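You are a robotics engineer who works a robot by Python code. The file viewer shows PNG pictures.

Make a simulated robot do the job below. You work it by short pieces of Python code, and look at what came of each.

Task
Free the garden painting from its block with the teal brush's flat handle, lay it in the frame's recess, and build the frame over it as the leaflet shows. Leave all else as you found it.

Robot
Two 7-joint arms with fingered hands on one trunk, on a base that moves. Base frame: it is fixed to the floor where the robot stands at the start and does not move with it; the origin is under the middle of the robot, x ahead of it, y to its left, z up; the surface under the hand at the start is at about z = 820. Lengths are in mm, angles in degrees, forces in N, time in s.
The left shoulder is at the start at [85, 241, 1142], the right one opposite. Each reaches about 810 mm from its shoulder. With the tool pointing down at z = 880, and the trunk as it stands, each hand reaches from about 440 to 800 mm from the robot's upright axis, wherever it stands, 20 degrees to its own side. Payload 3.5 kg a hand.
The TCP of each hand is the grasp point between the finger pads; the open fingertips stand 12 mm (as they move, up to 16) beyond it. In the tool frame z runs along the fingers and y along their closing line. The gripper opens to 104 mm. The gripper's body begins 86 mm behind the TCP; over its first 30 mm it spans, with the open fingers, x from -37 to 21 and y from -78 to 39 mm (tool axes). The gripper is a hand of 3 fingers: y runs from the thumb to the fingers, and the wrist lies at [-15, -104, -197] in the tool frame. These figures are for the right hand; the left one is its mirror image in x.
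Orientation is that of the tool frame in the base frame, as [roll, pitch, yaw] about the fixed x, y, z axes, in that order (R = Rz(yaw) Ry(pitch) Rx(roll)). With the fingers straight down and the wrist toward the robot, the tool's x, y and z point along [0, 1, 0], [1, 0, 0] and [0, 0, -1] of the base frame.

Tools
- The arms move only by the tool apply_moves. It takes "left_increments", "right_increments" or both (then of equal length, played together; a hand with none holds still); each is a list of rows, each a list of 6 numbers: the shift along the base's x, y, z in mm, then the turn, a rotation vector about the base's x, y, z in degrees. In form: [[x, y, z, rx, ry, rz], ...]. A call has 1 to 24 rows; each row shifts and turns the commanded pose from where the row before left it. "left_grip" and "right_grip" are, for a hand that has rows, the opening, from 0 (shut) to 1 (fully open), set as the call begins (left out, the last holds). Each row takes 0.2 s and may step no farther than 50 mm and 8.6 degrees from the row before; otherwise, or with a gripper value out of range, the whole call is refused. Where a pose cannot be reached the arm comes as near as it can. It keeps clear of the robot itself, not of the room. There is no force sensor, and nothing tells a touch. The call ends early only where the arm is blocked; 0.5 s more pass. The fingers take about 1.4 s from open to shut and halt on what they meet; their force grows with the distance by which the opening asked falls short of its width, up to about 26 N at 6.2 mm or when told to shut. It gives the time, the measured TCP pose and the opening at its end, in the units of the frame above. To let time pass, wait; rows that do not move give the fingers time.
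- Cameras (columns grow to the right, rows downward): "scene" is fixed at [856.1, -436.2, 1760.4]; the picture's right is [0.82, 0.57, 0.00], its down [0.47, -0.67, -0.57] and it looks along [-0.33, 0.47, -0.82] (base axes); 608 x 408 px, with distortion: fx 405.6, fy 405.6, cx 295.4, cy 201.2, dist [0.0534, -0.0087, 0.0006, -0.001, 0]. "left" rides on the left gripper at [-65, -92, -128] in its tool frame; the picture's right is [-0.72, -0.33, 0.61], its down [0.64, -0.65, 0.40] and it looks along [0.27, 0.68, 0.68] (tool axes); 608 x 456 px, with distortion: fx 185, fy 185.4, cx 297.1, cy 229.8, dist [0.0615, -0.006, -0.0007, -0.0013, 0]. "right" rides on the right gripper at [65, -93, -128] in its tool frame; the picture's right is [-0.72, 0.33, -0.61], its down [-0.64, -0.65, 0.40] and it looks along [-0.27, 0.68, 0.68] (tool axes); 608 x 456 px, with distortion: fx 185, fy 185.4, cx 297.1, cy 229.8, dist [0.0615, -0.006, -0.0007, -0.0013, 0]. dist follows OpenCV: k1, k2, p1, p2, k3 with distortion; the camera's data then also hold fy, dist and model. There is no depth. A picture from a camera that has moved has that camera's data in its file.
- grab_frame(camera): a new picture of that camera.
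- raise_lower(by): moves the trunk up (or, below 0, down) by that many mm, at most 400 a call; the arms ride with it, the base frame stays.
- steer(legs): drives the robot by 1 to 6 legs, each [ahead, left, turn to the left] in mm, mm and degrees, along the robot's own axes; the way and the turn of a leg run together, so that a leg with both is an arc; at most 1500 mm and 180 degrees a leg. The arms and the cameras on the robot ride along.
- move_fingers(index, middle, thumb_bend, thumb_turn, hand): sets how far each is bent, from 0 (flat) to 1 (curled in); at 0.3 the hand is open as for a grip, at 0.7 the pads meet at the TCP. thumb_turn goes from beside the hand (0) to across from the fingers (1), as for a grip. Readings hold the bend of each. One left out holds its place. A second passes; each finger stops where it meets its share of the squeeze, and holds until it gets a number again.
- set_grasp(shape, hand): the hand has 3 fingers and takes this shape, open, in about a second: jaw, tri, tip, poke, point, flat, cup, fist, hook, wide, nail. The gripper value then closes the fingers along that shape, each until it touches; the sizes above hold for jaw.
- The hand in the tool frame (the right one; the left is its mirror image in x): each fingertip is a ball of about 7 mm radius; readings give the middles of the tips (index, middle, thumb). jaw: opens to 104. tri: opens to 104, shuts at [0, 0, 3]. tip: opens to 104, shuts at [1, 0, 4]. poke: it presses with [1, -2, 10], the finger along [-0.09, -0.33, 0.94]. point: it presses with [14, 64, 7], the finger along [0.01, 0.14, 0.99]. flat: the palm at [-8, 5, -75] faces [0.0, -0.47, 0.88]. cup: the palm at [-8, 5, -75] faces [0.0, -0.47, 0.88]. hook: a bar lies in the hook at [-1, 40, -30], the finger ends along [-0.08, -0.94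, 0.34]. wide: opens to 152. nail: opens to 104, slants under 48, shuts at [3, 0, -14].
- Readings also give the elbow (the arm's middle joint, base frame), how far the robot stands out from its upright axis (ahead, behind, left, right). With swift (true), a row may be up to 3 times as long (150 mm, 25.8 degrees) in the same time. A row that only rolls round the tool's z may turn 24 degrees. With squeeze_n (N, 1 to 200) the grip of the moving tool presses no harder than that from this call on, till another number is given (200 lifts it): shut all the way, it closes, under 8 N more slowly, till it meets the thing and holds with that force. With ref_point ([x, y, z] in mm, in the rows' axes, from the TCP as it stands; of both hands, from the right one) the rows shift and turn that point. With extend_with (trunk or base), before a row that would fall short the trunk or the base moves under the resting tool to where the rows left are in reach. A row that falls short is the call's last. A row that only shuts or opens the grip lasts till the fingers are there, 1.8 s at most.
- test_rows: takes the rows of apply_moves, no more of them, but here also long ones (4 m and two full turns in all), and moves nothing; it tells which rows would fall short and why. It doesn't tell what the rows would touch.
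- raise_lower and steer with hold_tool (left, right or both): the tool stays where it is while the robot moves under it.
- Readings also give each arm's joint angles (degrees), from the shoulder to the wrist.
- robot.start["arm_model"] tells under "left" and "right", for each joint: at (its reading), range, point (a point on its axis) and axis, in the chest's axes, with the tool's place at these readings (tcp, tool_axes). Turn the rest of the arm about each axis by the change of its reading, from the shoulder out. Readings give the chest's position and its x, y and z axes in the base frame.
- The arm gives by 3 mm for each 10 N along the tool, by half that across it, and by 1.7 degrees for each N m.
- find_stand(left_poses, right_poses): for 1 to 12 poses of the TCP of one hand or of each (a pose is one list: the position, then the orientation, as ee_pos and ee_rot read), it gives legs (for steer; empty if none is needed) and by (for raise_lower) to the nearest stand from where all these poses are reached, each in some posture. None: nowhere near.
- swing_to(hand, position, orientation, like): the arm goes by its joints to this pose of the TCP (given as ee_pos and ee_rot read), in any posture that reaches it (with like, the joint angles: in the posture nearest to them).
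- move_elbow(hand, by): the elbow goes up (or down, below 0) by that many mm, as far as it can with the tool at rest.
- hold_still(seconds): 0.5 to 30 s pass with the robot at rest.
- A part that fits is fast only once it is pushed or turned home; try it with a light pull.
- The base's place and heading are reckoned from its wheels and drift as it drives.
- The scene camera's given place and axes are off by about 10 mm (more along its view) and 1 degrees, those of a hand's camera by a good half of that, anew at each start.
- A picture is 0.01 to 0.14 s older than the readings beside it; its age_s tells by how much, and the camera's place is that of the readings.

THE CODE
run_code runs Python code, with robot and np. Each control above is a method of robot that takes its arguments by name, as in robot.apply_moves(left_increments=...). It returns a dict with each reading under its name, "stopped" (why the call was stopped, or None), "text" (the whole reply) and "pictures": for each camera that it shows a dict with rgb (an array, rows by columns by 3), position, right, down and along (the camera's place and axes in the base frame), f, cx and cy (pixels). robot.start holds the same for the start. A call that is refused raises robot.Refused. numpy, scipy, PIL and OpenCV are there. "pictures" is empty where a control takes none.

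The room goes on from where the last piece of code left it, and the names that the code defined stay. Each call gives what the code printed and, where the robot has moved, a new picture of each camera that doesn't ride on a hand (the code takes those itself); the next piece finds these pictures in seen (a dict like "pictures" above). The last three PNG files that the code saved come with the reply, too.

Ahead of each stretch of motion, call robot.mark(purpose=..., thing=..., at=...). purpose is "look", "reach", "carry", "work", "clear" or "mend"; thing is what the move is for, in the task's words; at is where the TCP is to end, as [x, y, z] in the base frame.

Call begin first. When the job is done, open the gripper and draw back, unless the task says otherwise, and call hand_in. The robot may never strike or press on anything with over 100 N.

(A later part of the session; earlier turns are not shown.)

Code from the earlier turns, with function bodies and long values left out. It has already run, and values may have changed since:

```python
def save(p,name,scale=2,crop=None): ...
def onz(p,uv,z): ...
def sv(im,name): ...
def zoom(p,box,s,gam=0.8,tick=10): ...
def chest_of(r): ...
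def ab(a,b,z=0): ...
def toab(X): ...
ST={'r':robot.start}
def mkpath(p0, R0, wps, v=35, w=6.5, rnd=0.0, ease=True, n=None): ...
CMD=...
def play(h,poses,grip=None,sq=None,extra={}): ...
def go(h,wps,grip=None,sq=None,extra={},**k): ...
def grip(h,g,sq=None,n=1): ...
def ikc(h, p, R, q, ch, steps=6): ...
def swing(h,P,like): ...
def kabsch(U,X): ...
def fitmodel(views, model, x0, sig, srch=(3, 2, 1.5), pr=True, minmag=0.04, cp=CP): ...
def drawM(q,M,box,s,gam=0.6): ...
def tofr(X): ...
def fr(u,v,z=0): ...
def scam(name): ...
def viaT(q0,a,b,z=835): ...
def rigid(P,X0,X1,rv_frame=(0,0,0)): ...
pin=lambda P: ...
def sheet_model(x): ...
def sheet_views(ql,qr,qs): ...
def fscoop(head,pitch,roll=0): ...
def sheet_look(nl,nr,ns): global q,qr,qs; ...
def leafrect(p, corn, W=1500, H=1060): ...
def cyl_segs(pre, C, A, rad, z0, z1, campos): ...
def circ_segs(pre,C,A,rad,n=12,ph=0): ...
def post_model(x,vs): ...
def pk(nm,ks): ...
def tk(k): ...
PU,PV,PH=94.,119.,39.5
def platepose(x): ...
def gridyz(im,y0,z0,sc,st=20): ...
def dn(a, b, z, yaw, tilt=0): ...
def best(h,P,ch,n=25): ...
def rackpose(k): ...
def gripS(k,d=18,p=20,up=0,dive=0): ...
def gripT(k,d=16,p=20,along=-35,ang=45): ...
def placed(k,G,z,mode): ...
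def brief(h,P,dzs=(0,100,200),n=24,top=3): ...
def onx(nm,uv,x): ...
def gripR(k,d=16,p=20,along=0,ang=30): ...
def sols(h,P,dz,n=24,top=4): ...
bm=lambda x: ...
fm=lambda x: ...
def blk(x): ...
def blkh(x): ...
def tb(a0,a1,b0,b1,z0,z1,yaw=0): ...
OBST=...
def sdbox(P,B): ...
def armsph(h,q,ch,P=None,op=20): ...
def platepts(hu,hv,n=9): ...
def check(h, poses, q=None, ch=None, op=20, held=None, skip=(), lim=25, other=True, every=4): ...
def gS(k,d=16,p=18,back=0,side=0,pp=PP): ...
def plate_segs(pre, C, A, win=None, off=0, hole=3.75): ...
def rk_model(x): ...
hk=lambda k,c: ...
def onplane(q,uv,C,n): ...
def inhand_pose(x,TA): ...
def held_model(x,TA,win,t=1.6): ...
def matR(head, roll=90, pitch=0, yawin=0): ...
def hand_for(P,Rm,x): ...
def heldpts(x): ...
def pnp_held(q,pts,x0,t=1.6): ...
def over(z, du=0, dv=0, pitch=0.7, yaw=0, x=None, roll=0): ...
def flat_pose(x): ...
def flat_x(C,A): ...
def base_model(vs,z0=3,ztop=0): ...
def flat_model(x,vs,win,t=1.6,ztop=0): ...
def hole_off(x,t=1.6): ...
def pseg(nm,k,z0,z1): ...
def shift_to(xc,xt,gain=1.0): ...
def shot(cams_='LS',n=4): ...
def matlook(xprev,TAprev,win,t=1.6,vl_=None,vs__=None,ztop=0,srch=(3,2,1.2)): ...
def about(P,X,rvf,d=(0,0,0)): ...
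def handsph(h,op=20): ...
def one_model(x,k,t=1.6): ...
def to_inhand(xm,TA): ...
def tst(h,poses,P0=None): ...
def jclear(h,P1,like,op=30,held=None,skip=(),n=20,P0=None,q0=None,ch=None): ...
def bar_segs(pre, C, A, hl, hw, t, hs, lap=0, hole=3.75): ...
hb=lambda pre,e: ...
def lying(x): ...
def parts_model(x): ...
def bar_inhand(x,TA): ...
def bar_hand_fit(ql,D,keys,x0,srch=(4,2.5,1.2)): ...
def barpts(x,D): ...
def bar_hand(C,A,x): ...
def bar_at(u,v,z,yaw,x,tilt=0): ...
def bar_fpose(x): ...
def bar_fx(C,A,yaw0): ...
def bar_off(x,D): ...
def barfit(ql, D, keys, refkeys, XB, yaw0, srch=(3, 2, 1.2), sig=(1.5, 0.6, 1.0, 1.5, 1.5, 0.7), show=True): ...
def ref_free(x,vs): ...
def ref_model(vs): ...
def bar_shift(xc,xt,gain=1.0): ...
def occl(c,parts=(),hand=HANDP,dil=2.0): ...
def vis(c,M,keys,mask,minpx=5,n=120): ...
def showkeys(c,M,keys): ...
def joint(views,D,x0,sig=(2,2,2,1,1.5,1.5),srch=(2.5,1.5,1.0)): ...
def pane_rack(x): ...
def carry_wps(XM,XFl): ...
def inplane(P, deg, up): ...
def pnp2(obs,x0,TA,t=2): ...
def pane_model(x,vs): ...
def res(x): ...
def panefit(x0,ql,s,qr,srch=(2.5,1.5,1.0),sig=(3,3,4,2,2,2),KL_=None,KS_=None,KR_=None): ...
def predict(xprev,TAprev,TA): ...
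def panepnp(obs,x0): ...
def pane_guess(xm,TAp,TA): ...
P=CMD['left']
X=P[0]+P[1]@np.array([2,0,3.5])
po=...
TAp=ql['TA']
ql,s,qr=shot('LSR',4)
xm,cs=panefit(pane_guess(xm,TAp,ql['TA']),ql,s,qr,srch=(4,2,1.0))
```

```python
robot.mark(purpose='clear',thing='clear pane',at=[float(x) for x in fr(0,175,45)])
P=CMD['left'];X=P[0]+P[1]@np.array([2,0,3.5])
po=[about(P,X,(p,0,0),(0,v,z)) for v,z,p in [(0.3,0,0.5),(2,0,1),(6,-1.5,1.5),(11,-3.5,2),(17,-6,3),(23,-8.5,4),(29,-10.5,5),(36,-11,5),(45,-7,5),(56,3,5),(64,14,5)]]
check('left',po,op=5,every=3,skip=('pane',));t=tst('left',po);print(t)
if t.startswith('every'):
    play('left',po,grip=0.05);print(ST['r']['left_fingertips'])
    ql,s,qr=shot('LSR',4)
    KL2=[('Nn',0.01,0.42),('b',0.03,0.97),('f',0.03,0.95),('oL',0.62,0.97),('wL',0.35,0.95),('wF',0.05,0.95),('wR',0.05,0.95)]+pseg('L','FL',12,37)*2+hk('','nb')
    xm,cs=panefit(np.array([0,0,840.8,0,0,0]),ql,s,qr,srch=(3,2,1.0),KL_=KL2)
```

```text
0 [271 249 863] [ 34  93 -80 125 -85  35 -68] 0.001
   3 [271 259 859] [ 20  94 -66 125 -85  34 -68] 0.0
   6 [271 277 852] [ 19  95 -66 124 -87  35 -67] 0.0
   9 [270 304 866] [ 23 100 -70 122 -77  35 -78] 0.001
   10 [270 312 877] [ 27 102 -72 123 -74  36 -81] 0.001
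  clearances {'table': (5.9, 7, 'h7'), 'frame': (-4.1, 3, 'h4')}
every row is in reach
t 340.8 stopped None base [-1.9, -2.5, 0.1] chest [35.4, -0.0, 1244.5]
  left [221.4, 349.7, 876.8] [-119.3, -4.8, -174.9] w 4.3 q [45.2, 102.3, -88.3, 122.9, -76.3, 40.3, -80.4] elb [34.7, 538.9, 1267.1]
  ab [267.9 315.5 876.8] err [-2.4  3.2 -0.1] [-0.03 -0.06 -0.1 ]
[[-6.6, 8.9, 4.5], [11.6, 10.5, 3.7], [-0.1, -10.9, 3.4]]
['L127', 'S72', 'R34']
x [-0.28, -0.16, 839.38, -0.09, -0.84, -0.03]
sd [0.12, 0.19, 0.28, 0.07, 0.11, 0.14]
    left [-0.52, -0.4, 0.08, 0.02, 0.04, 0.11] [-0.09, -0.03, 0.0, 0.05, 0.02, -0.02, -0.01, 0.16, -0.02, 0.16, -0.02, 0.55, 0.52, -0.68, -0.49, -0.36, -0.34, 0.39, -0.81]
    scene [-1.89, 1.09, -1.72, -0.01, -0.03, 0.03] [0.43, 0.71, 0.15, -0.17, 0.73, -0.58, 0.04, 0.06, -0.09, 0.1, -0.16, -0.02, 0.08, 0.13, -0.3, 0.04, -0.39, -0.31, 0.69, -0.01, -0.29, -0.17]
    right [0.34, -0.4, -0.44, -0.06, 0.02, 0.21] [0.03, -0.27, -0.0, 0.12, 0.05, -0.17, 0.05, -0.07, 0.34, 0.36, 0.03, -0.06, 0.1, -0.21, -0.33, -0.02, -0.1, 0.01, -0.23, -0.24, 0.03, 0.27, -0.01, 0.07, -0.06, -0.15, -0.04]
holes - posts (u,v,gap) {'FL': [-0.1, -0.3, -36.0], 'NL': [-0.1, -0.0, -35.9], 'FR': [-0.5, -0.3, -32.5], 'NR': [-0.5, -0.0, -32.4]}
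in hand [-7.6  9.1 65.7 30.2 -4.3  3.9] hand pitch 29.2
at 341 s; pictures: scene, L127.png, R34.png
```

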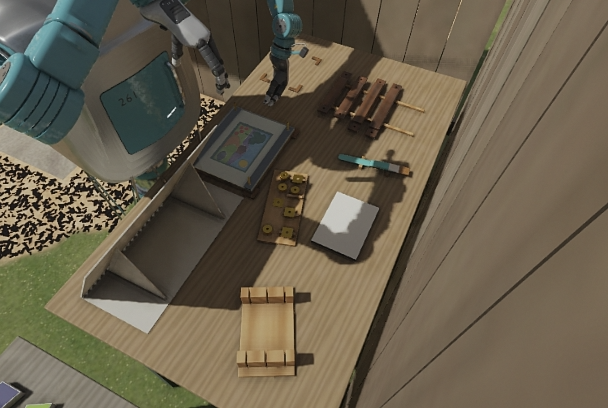

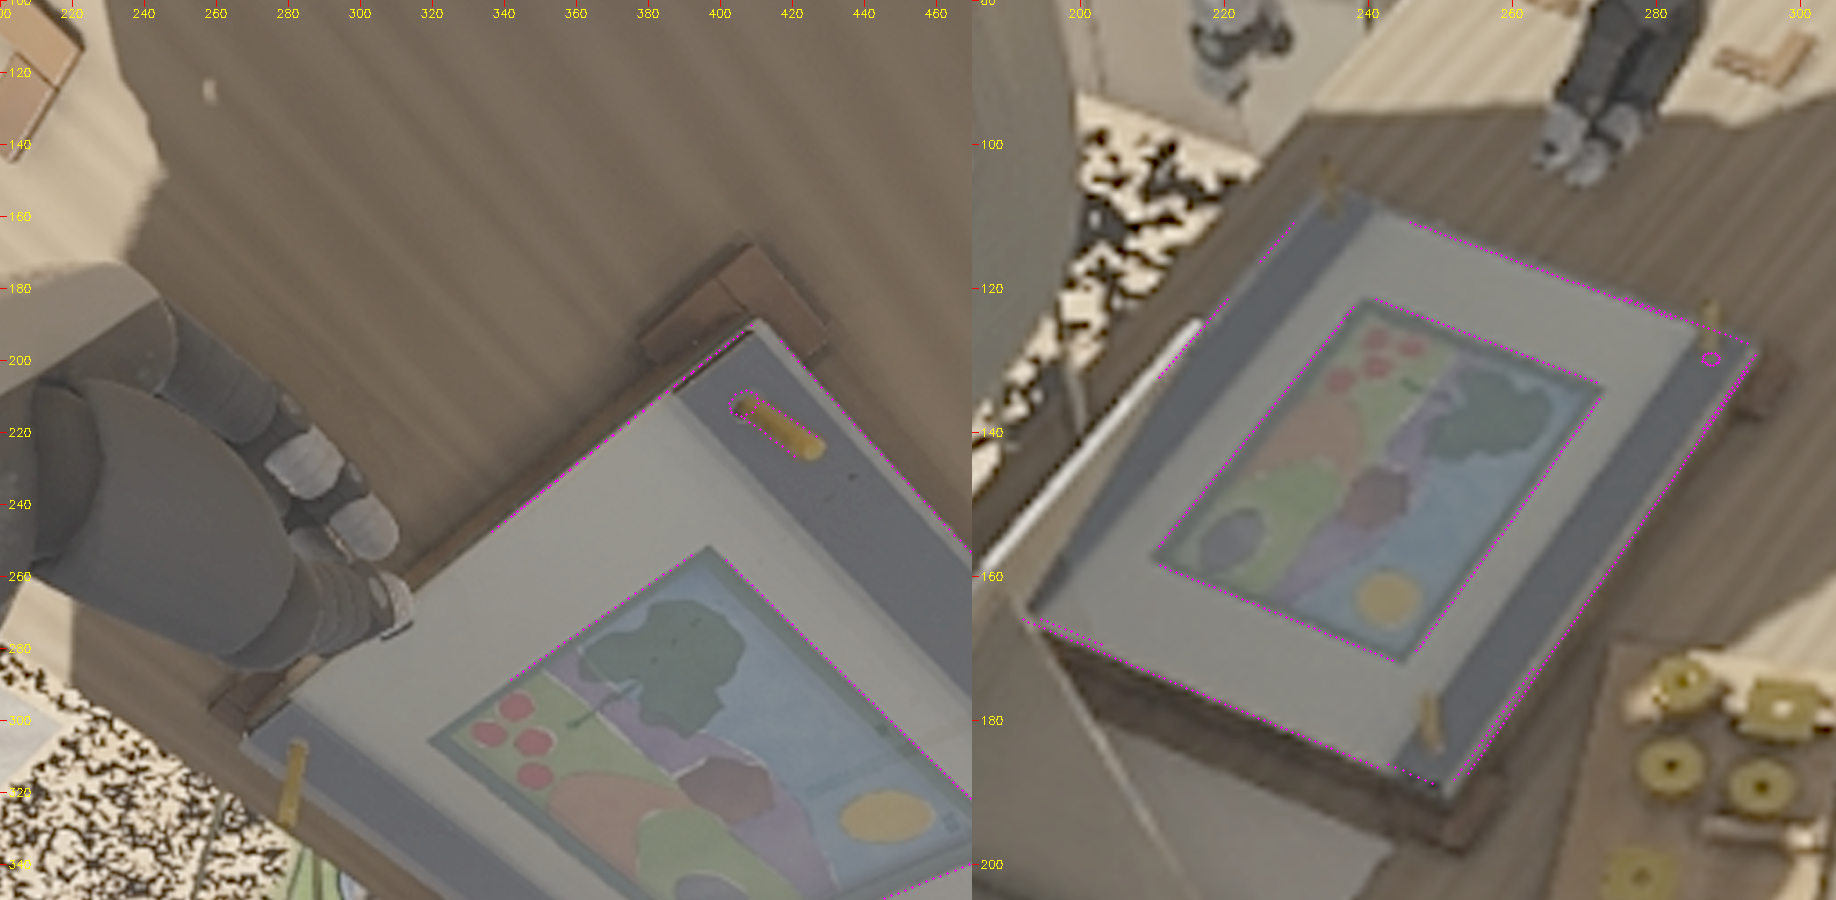

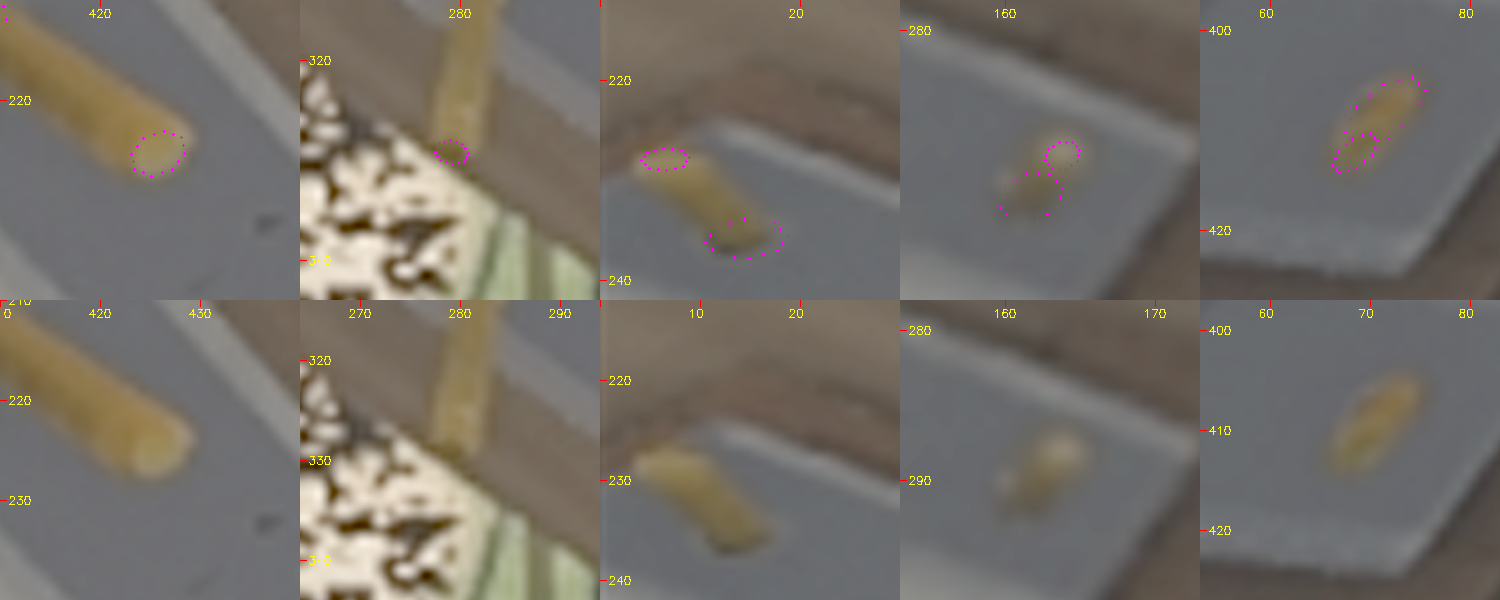

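```python
del OBST['pane']
OBST['frame']=tb(160,381,7,277,819,842) if 'tb' in globals() and callable(tb) else OBST['frame']
print(OBST['frame'])
for a in (599.5,542):
    for dz in (100,150,200): print(a,end=' ');sols('left',dn(a,497,840,0),dz,top=2)
Pl=(CMD['left'][0]+ab(20,8,35),CMD['left'][1]);ch=chest_of(ST['r']);q0,e=ikc('left',*Pl,np.array(ST['r']['left_joint angles']),ch,1)
Pp=dn(600,497,890,0)
q1=jclear('left',Pp,[50,50,-45,45,65,-45,-15],op=40,q0=q0)
q1=jclear('left',Pp,[50,50,-45,45,65,-45,-15],op=40)
```

```text
(array([248.10493226, 178.26438957, 830.5       ]), array([[ 0.99026807, -0.1391731 ,  0.        ],
       [ 0.1391731 ,  0.99026807,  0.        ],
       [ 0.        ,  0.        ,  1.        ]]), array([110.5, 135. ,  11.5]))
599.5     100 [30, 44, 2, 57, 49, -55, -19] m55 elb [ 231.  422. 1057.]
    100 [39, 60, -39, 57, 74, -39, -7] m55 elb [ 231.  466. 1116.]
599.5     150 [37, 35, 9, 37, 43, -48, -34] m35 elb [ 255.  387. 1108.]
    150 [43, 25, 42, 37, 16, -54, -48] m35 elb [ 276.  351. 1103.]
599.5     200 none
542     100 [48, 77, -72, 75, 79, -23, 12] m68 elb [ 197.  506. 1180.]
    100 [24, 73, -39, 75, 73, -31, 8] m68 elb [ 181.  503. 1149.]
542     150 [15, 47, -2, 62, 56, -46, -15] m60 elb [ 174.  439. 1097.]
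    150 [19, 32, 22, 62, 39, -57, -29] m55 elb [ 187.  389. 1061.]
542     200 [31, 51, -44, 42, 87, -26, -23] m40 elb [ 207.  439. 1178.]
    200 [24, 33, 14, 42, 45, -45, -37] m40 elb [ 204.  386. 1127.]
[ 40.  66. -38.  66.  73. -44.  -1.] 0.0001 [[290, 320, 912], [376, 304, 935], [461, 310, 966], [537, 339, 998], [596, 385, 1022], [635, 440, 1031], [652, 493, 1021], [652, 531, 994], [638, 546, 957], [619, 533, 918], [600, 497, 890]]
{}
[ 40.  66. -38.  66.  73. -44.  -1.] 0.0001 [[267, 316, 879], [357, 305, 898], [445, 314, 926], [524, 344, 956], [584, 390, 981], [624, 444, 994], [642, 495, 991], [642, 532, 971], [631, 545, 941], [615, 533, 911], [600, 497, 890]]
{'table': (21.4, np.float64(0.0), 'h4')}
at 341 s; pictures: none, as the robot has not moved
```

```python
robot.mark(purpose='reach',thing='first long rail',at=[float(x) for x in ab(599.5,497,841)])
go('left',[(CMD['left'][0]+ab(22,6,30),CMD['left'][1])],grip=0.40,sq=14)
swing('left',Pp,q1);print(ST['r']['left_fingertips'])
ql,s=shot('LS');save(ql,'c30.png',2.4);sv(zoom(ql,(200,130,520,420),4.2,0.55),'c31.png')
```

```text
t 341.7 stopped None base [-1.9, -2.5, 0.1] chest [35.3, -0.1, 1244.5]
  left [244.0, 359.6, 907.6] [-119.2, -4.8, -175.0] w 38.3 q [47.9, 103.6, -83.1, 122.0, -72.3, 47.6, -80.9] elb [27.9, 543.2, 1276.9]
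  ab [291.7 322.1 907.6] err [-0.6  3.8  0.7] [-0.13 -0.05 -0.19]
t 345.2 stopped None base [-1.9, -2.5, 0.1] chest [34.7, 0.1, 1245.4]
  left [526.3, 575.4, 889.8] [-179.9, 0.3, 98.1] w 38.9 q [39.3, 65.1, -36.5, 65.1, 72.5, -44.4, -1.4] elb [153.4, 506.6, 1137.9]
  ab [601.3 496.6 889.8] err [ 1.3 -0.4 -0.2] [-0.3  0.1  0.1]
[[-6.5, 27.1, 4.5], [10.8, 28.7, 4.4], [0.2, -27.4, 3.1]]
['L128', 'S73']
at 345 s; pictures: scene, c30.png, c31.png
```

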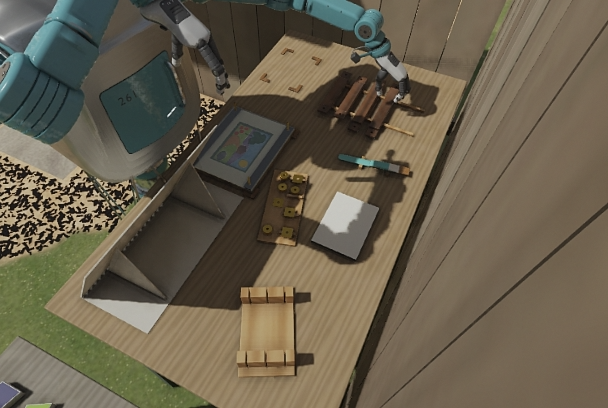

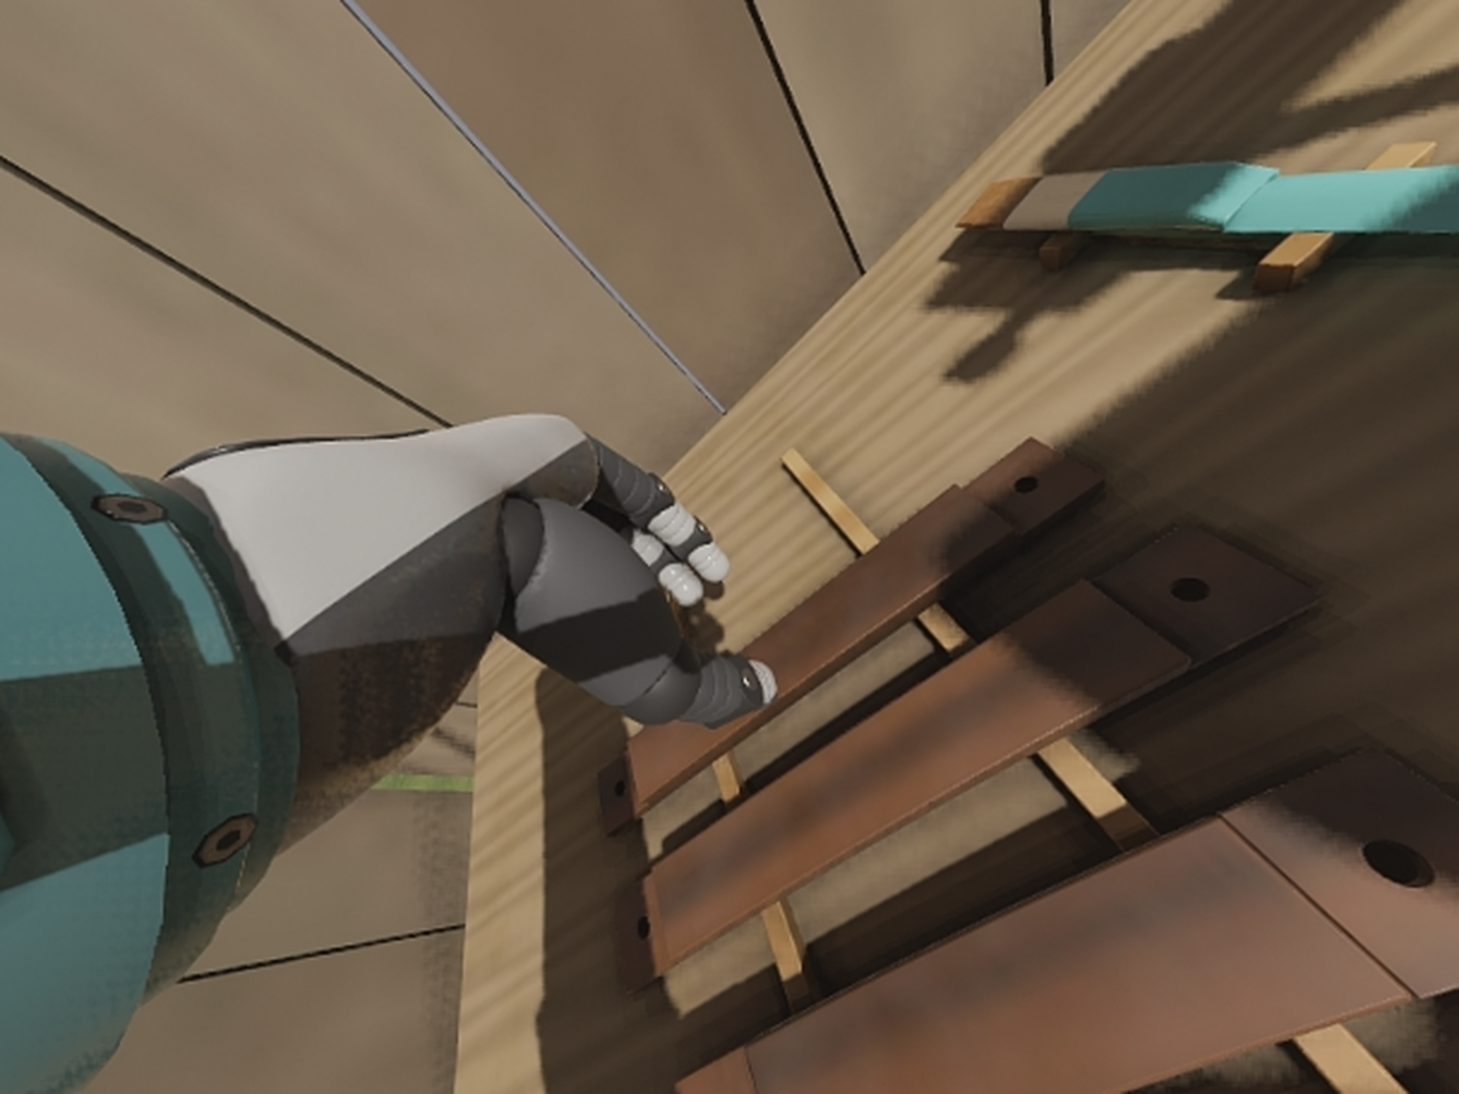

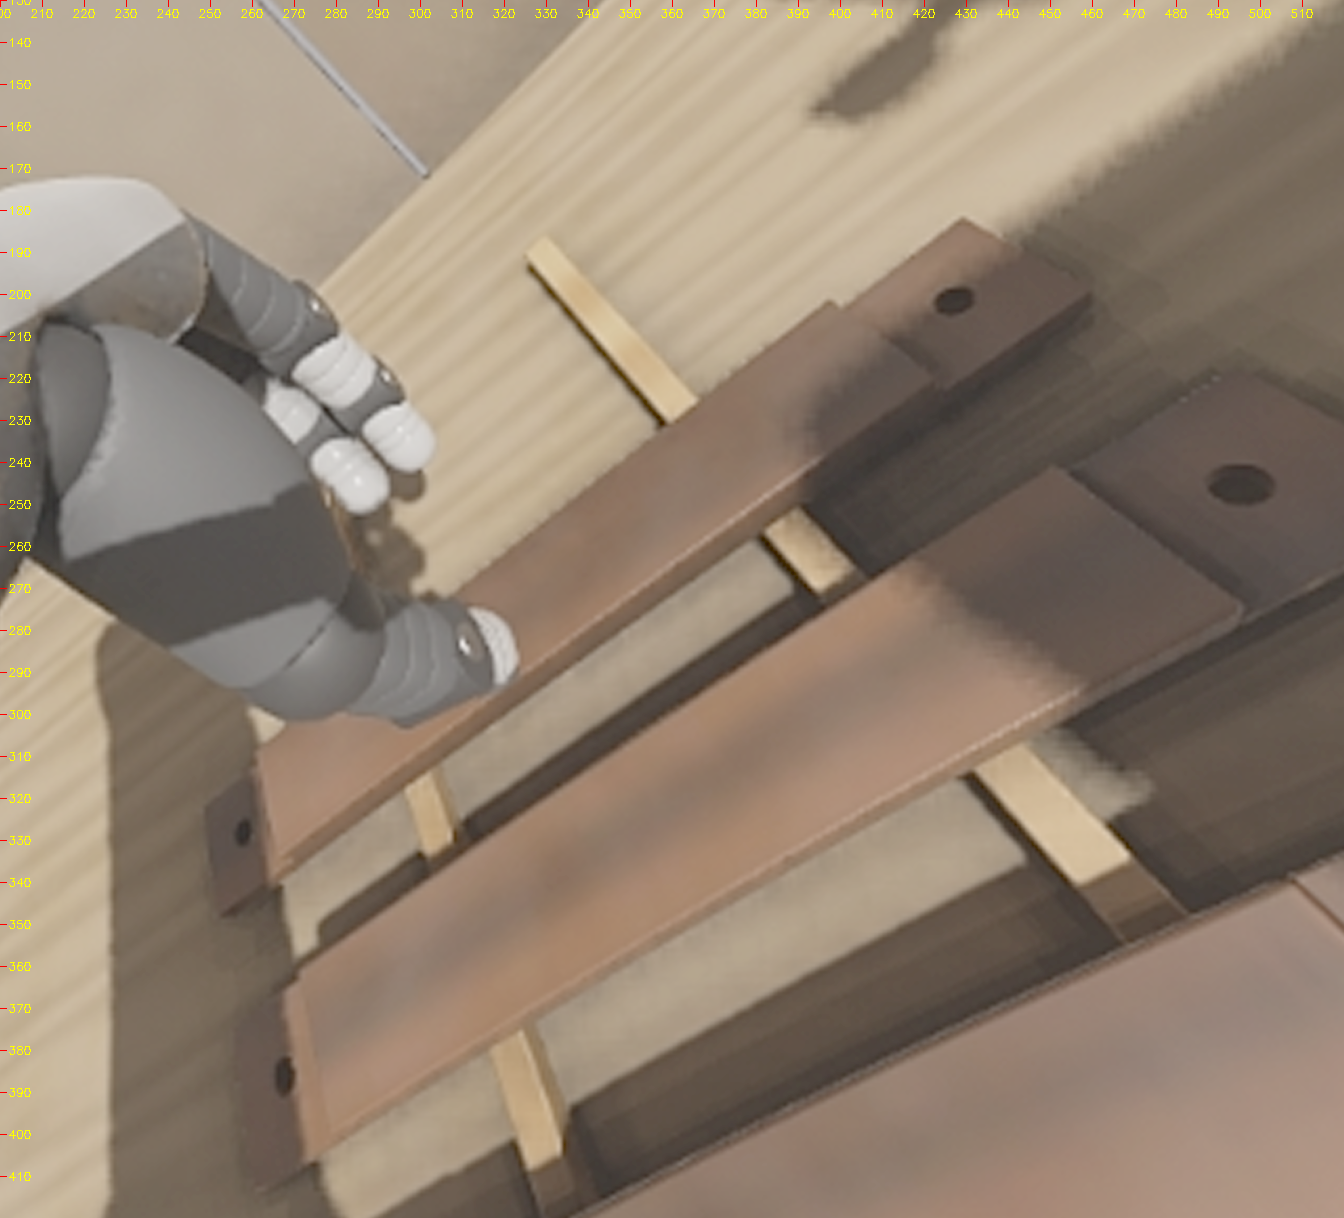

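```python
def bar_segs(pre,C,A,hl,hw,t,hs,lap=0,hole=3.75,le=None,under=0):
    # lap>0: the ends' tops lie lap lower; under>0: the ends' undersides lie that much higher
    c=lambda w,l,z:C+A@np.array([w,l,z]);M={};le0=(hl-32 if le is None else le);lt=le0 if lap>0 else hl;lb=le0 if under>0 else hl
    for nm,w in (('n',-hw),('f',hw)):
        M[pre+nm]=(c(w,-lt,0),c(w,lt,0));M[pre+'B'+nm]=(c(w,-lb,-t),c(w,lb,-t))
    for nm,sg in (('r',-1),('l',1)):
        M[pre+nm]=(c(-hw,sg*hl,-lap),c(hw,sg*hl,-lap));M[pre+'B'+nm]=(c(-hw,sg*hl,-t+under),c(hw,sg*hl,-t+under));M[pre+'s'+nm]=(c(-hw,sg*le0,0),c(hw,sg*le0,0))
        for k,w in (('n',-hw),('f',hw)): M[pre+'e'+nm+k]=(c(w,sg*le0,-lap-under if lap==0 else -lap),c(w,sg*hl,-lap-under if lap==0 else -lap))
        M.update(circ_segs(pre+'h'+nm,c(0,sg*hs,-lap),A,hole,8))
    return M
def two(x):
    D=dict(hl=x[8],hw=x[9],t=x[10],hs=119,lap=x[11],le=x[12],hole=x[13])
    return {**bar_segs('a',*lying(np.r_[x[0:2],x[2],x[3]]),**D),**bar_segs('b',*lying(np.r_[x[4:6],x[2]+x[6],x[7]]),**D)}
Ka=[('af',0.02,0.45),('af',0.85,0.98),('aBn',0.03,0.2),('aBn',0.35,0.62),('aBn',0.72,0.97),('aerf',0.2,0.95),('ar',0.05,0.95),('asr',0.1,0.9),('asl',0.1,0.9),('al',0.1,0.9),('aelf',0.5,0.95),('an',0.25,0.55)]+hb('a','r')+hb('a','l')
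Kb=[('bf',0.02,0.98),('bBn',0.3,0.65),('bBn',0.75,0.85),('bsr',0.1,0.9),('bsl',0.1,0.9),('berf',0.2,0.9),('br',0.1,0.9),('bn',0.15,0.6)]+hb('b','r')+hb('b','l')
x,cs=fitmodel([(ql,Ka+Kb,4,0.3)],two,[599.5,496.8,840,0,542,496.8,0,0,135,16,13,6.5,103,3.75],[3,3,3,1,3,3,0.1,1,1,0.5,1.5,1,1,0.3],srch=(3,2,1.2),minmag=0.02,cp={'left':(0.01,0.005)})
sv(drawM(cs[0],two(x),(230,170,560,420),4.4,0.5),'c32.png');xrails=x
```

```text
x [599.98, 496.22, 840.46, 0.16, 541.74, 496.0, -0.01, 0.2, 134.76, 15.76, 13.21, 6.62, 102.54, 3.98]
sd [0.16, 0.13, 0.3, 0.06, 0.08, 0.11, 0.09, 0.04, 0.18, 0.06, 0.41, 0.27, 0.19, 0.08]
    left [-0.0, 0.0, -0.0, 0.0, 0.0, -0.0] [-0.23, 0.15, -0.33, 0.02, -0.0, 0.07, 0.12, -0.08, 0.03, 0.03, -0.02, 0.29, 0.18, 0.35, -0.05, -0.16, -0.19, 0.01, 0.01, 0.17, -0.12, -0.1, 0.08, 0.32, 0.2, 0.06, -0.01, 0.08, 0.06, 0.09, 0.02, 0.03, 0.11, 0.15, 0.03, -0.16, 0.21, -0.13, -0.11, -0.14, -0.07, -0.22, -0.13, -0.01, -0.28, 0.0, 0.06, 0.5, 0.02, -0.06, -0.02, -0.16]
at 345 s; pictures: c32.png
```

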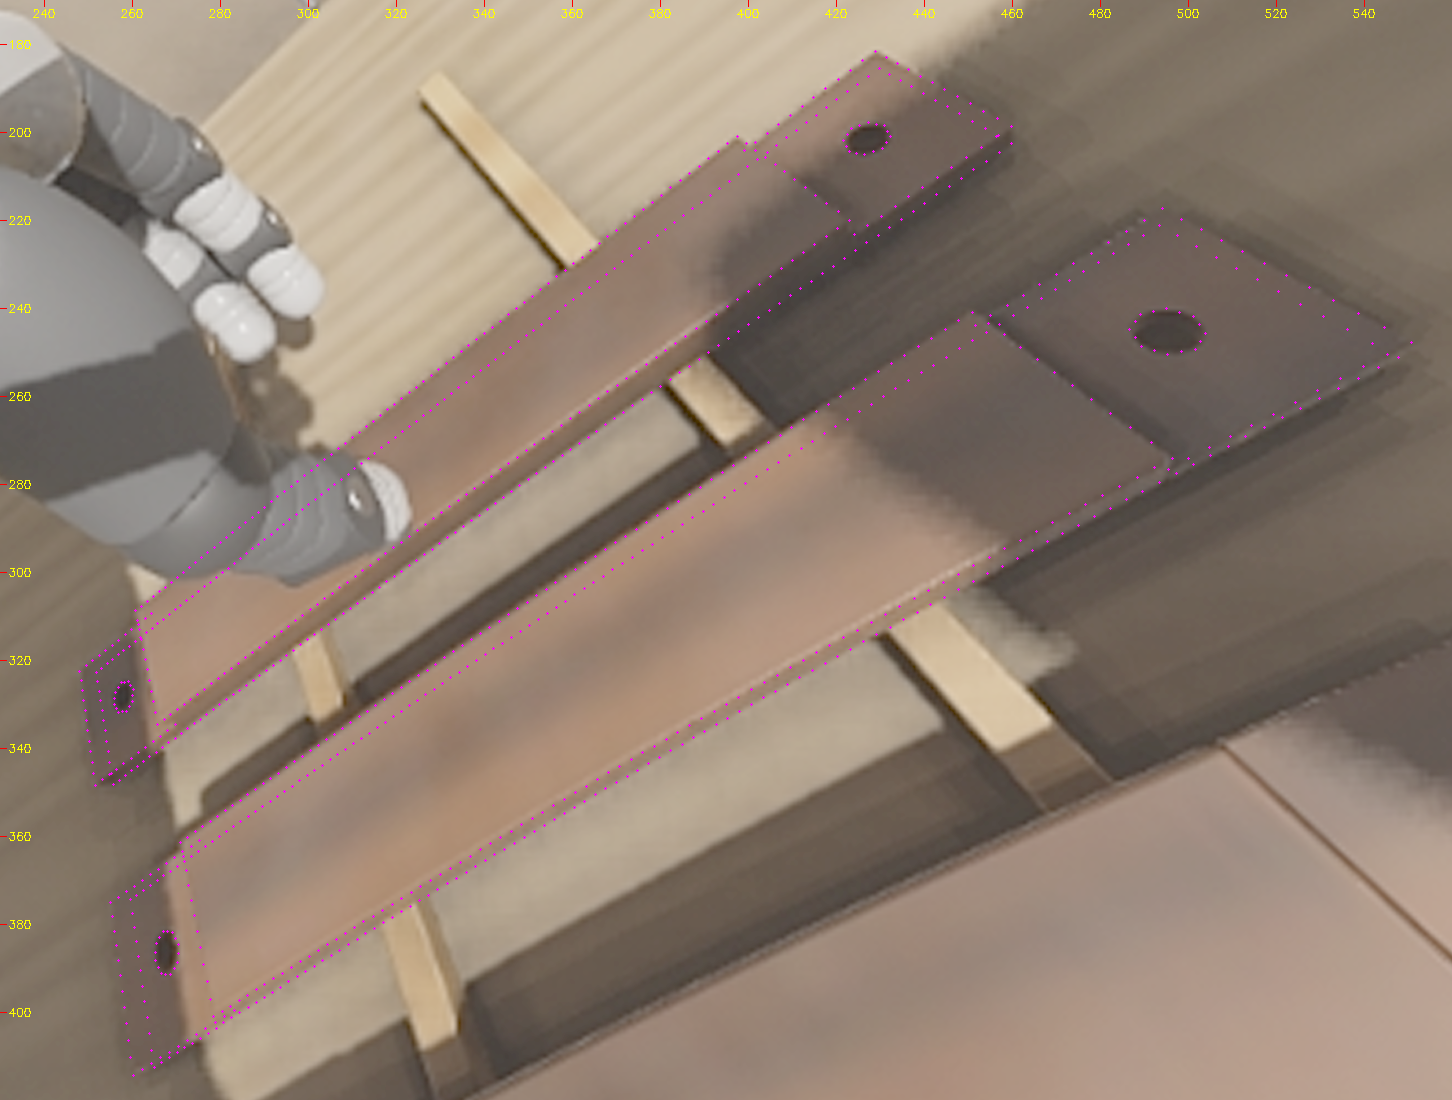

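```python
sv(np.hstack([zoom(ql,(240,295,300,420),8,0.45),zoom(ql,(420,170,560,295),8,0.45)]),'c33.png')
for uv in [(268,365),(273.5,406),(271.5,362),(279,402)]: print(np.round(toab(onz(ql,[uv],840.5)[0]),1),np.round(toab(onz(ql,[uv],833.7)[0]),1))
```

```text
[555.8 603.5 840.5] [557.9 609.8 833.7]
[524.5 605.5 840.5] [525.4 611.9 833.7]
[556.3 598.  840.5] [558.4 604.1 833.7]
[524.8 598.  840.5] [525.7 604.2 833.7]
at 345 s; pictures: c33.png
```

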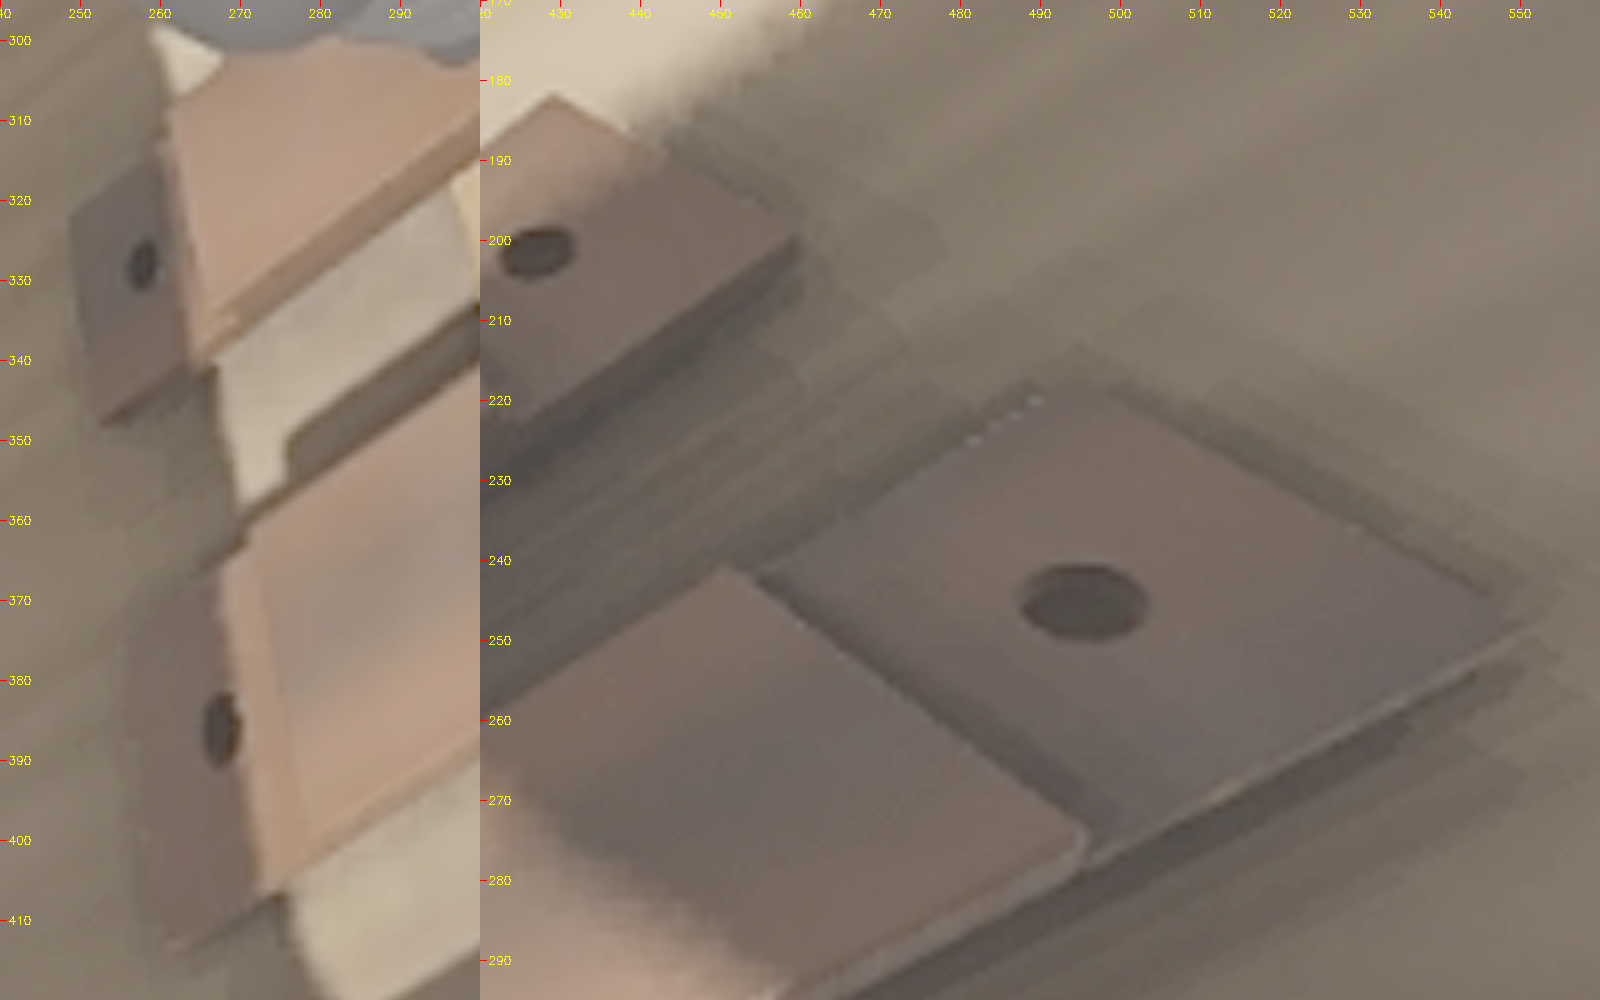

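```python
LONG=dict(hl=135,hw=15.9,t=13.4,hs=119,lap=6.7,le=102.5,hole=4.0)
e=toab(ql['TA'][0]-CMD['left'][0]);print(np.round(e,1))
a_,b_=600.0-e[0]*0.5,495.2-e[1]*0.5
go('left',[dn(a_,b_,858,0.1),dn(a_,b_,840.0,0.1)],v=14,grip=0.40)
ql,=shot('L',3);print(np.round(toab(ql['TA'][0]),1),ST['r']['left_fingertips'])
VL=[('Bn',0.02,0.44),('Bn',0.68,0.98),('f',0.02,0.38),('erf',0.2,0.95),('r',0.1,0.9),('l',0.1,0.9),('sr',0.1,0.9),('sl',0.1,0.9)]+hb('','r')*2+hb('','l')
x,cs=fitmodel([(ql,VL,4,0.3)],lambda x:bar_segs('',*lying(x[:4]),**LONG),xrails[:4],[3,3,3,1],srch=(3,2,1.2),minmag=0.02,cp={'left':(0.01,0.005)})
sv(drawM(cs[0],bar_segs('',*lying(x[:4]),**LONG),(200,130,490,360),4.6,0.55),'c34.png')
```

```text
[ 0.9 -0.6  0.2]
t 346.8 stopped None base [-1.9, -2.5, 0.1] chest [34.8, 0.0, 1245.4]
  left [524.9, 573.8, 839.8] [180.0, 0.1, 97.9] w 38.9 q [37.8, 59.7, -36.8, 57.7, 72.8, -39.4, -6.7] elb [164.3, 494.0, 1116.0]
  ab [599.6 495.2 839.8] err [ 0.1 -0.3 -0.2] [-0.1 -0.  -0.2]
['L129']
[600.5 495.1 840.4] [[-6.5, 27.1, 4.5], [10.8, 28.7, 4.4], [0.2, -27.4, 3.1]]
x [599.87, 496.1, 839.3, 0.07]
sd [0.13, 0.1, 0.16, 0.05]
    left [0.0, 0.0, 0.0, -0.0, -0.0, 0.0] [-0.12, -0.05, 0.09, -0.02, 0.19, -0.24, 0.1, 0.3, 0.07, 0.12, 0.09, -0.11, 0.07, -0.03, -0.13, 0.15, 0.07, 0.12, 0.09, -0.11, 0.07, -0.03, -0.13, 0.15, 0.05, 0.02, -0.07, -0.1, -0.09, -0.03, 0.15, 0.36]
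at 347 s; pictures: scene, c34.png
```

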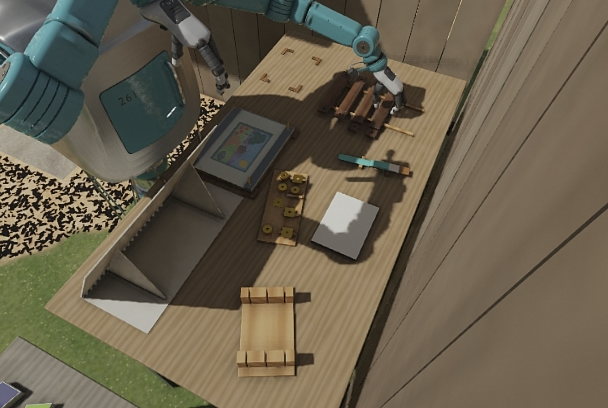

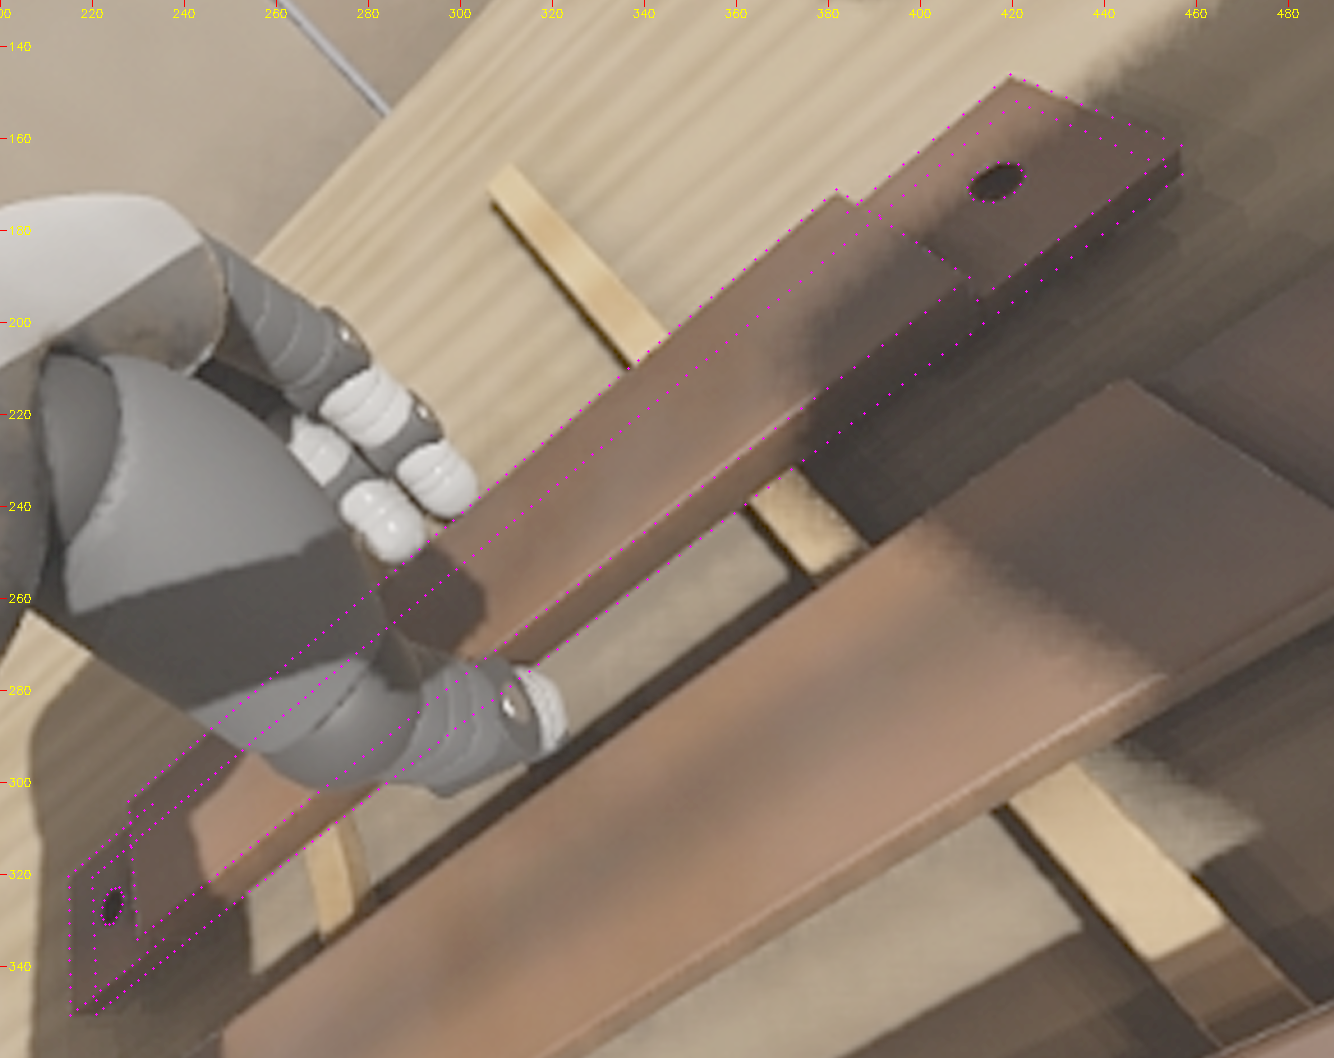

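```python
P=CMD['left'];play('left',[(P[0]+[0,0,-1.3],P[1])])
grip('left',0.0,14)
robot.mark(purpose='carry',thing='first long rail',at=[float(x) for x in fr(PU,0,22)])
P=CMD['left'];go('left',[(P[0]+np.array([0,0,22.]),P[1]),(P[0]+ab(-10,-4,52),P[1])],v=14,rnd=0.4);print(ST['r']['left_fingertips'])
ql,=shot('L');XB=bar_hand_fit(ql,LONG,VL,np.array([1,-0.5,-0.3,0,0,0]))
wps=[dn(510,380,935,-60),dn(430,245,932,-128),dn(380,165,918,-172),bar_at(PU,2,897,-179.9,XB)]
po=mkpath(*CMD['left'],wps,v=40,w=8.2,rnd=1.5);print(len(po),tst('left',po[1::2]+[bar_at(PU,0,855,-179.9,XB)]))
check('left',po+[bar_at(PU,0,856,-179.9,XB)],op=30,held=barpts(XB,LONG),every=4)
```

```text
t 347.3 stopped None base [-1.9, -2.5, 0.1] chest [34.7, 0.1, 1245.4]
  left [523.9, 575.8, 838.5] [180.0, 0.1, 97.9] w 38.9 q [37.7, 59.5, -36.8, 57.4, 72.9, -39.1, -7.0] elb [164.0, 492.8, 1114.7]
  ab [598.9 497.3 838.5] err [-0.6  1.8 -0.2] [-0.1 -0.  -0.2]
t 348.6 stopped None base [-1.9, -2.5, 0.1] chest [34.7, 0.1, 1245.4]
  left [523.8, 575.8, 838.3] [180.0, 0.1, 97.9] w 28.0 q [37.7, 59.5, -36.8, 57.3, 72.9, -39.1, -7.0] elb [164.0, 492.8, 1114.7]
  ab [598.8 497.3 838.3] err [-0.7  1.8 -0.4] [-0.1 -0.  -0.2]
  tips [[-5.2, 21.5, 4.2], [10.7, 20.7, 4.4], [-0.6, -20.1, 2.4]] bend [0.59, 0.59, 0.6, 1.0]
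t 350.3 stopped None base [-1.9, -2.5, 0.1] chest [34.8, 0.1, 1245.4]
  left [516.4, 568.4, 891.5] [180.0, 0.1, 97.9] w 27.7 q [35.8, 67.4, -35.4, 69.9, 71.2, -43.7, 2.4] elb [144.0, 510.4, 1142.9]
  ab [590.5 491.  891.5] err [ 0.9 -0.5  0.8] [-0.1 -0.  -0.2]
[[-5.2, 21.5, 4.2], [10.7, 20.7, 4.4], [-0.6, -20.1, 2.4]]
['L130']
x [0.53, 1.56, -1.48, 0.78, -0.01, -1.6]
sd [0.41, 0.19, 0.26, 0.81, 0.25, 0.18]
    left [-0.0, -0.0, -0.0, -0.0, 0.0, 0.0] [-0.15, 0.02, 0.04, 0.08, 0.05, -0.24, 0.42, 0.28, 0.36, 0.11, 0.14, -0.12, 0.02, -0.05, 0.01, 0.27, 0.36, 0.11, 0.14, -0.12, 0.02, -0.05, 0.01, 0.27, 0.07, -0.04, 0.01, 0.2, -0.01, 0.01, 0.19, 0.44]
24 every row is in reach
   0 [585 485 893] [ 38  70 -41  72  76 -41  -1] 0.0
   4 [544 428 916] [ 27  71 -26  80  95 -52 -37] 0.0
   8 [503 367 934] [ 36  73 -37  85 109 -64 -63] 0.0
   12 [465 304 933] [ 58  70 -62  88 116 -74 -83] 0.0
   16 [427 241 931] [ 79  62 -89  93 119 -80 -99] 0.0
   20 [390 182 920] [  88   49 -103   97  118  -84 -112] 0.0
   24 [366 143 855] [  81   36 -106   92  111  -84 -122] 0.0
  clearances {'postFL': (16.7, 24, 'held'), 'postFR': (16.7, 24, 'held'), 'table': (21.3, 24, 'held'), 'frame': (-0.9, 24, 'held'), 'tray': (23.3, 24, 'held')}
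at 350 s; pictures: scene, L130.png
```

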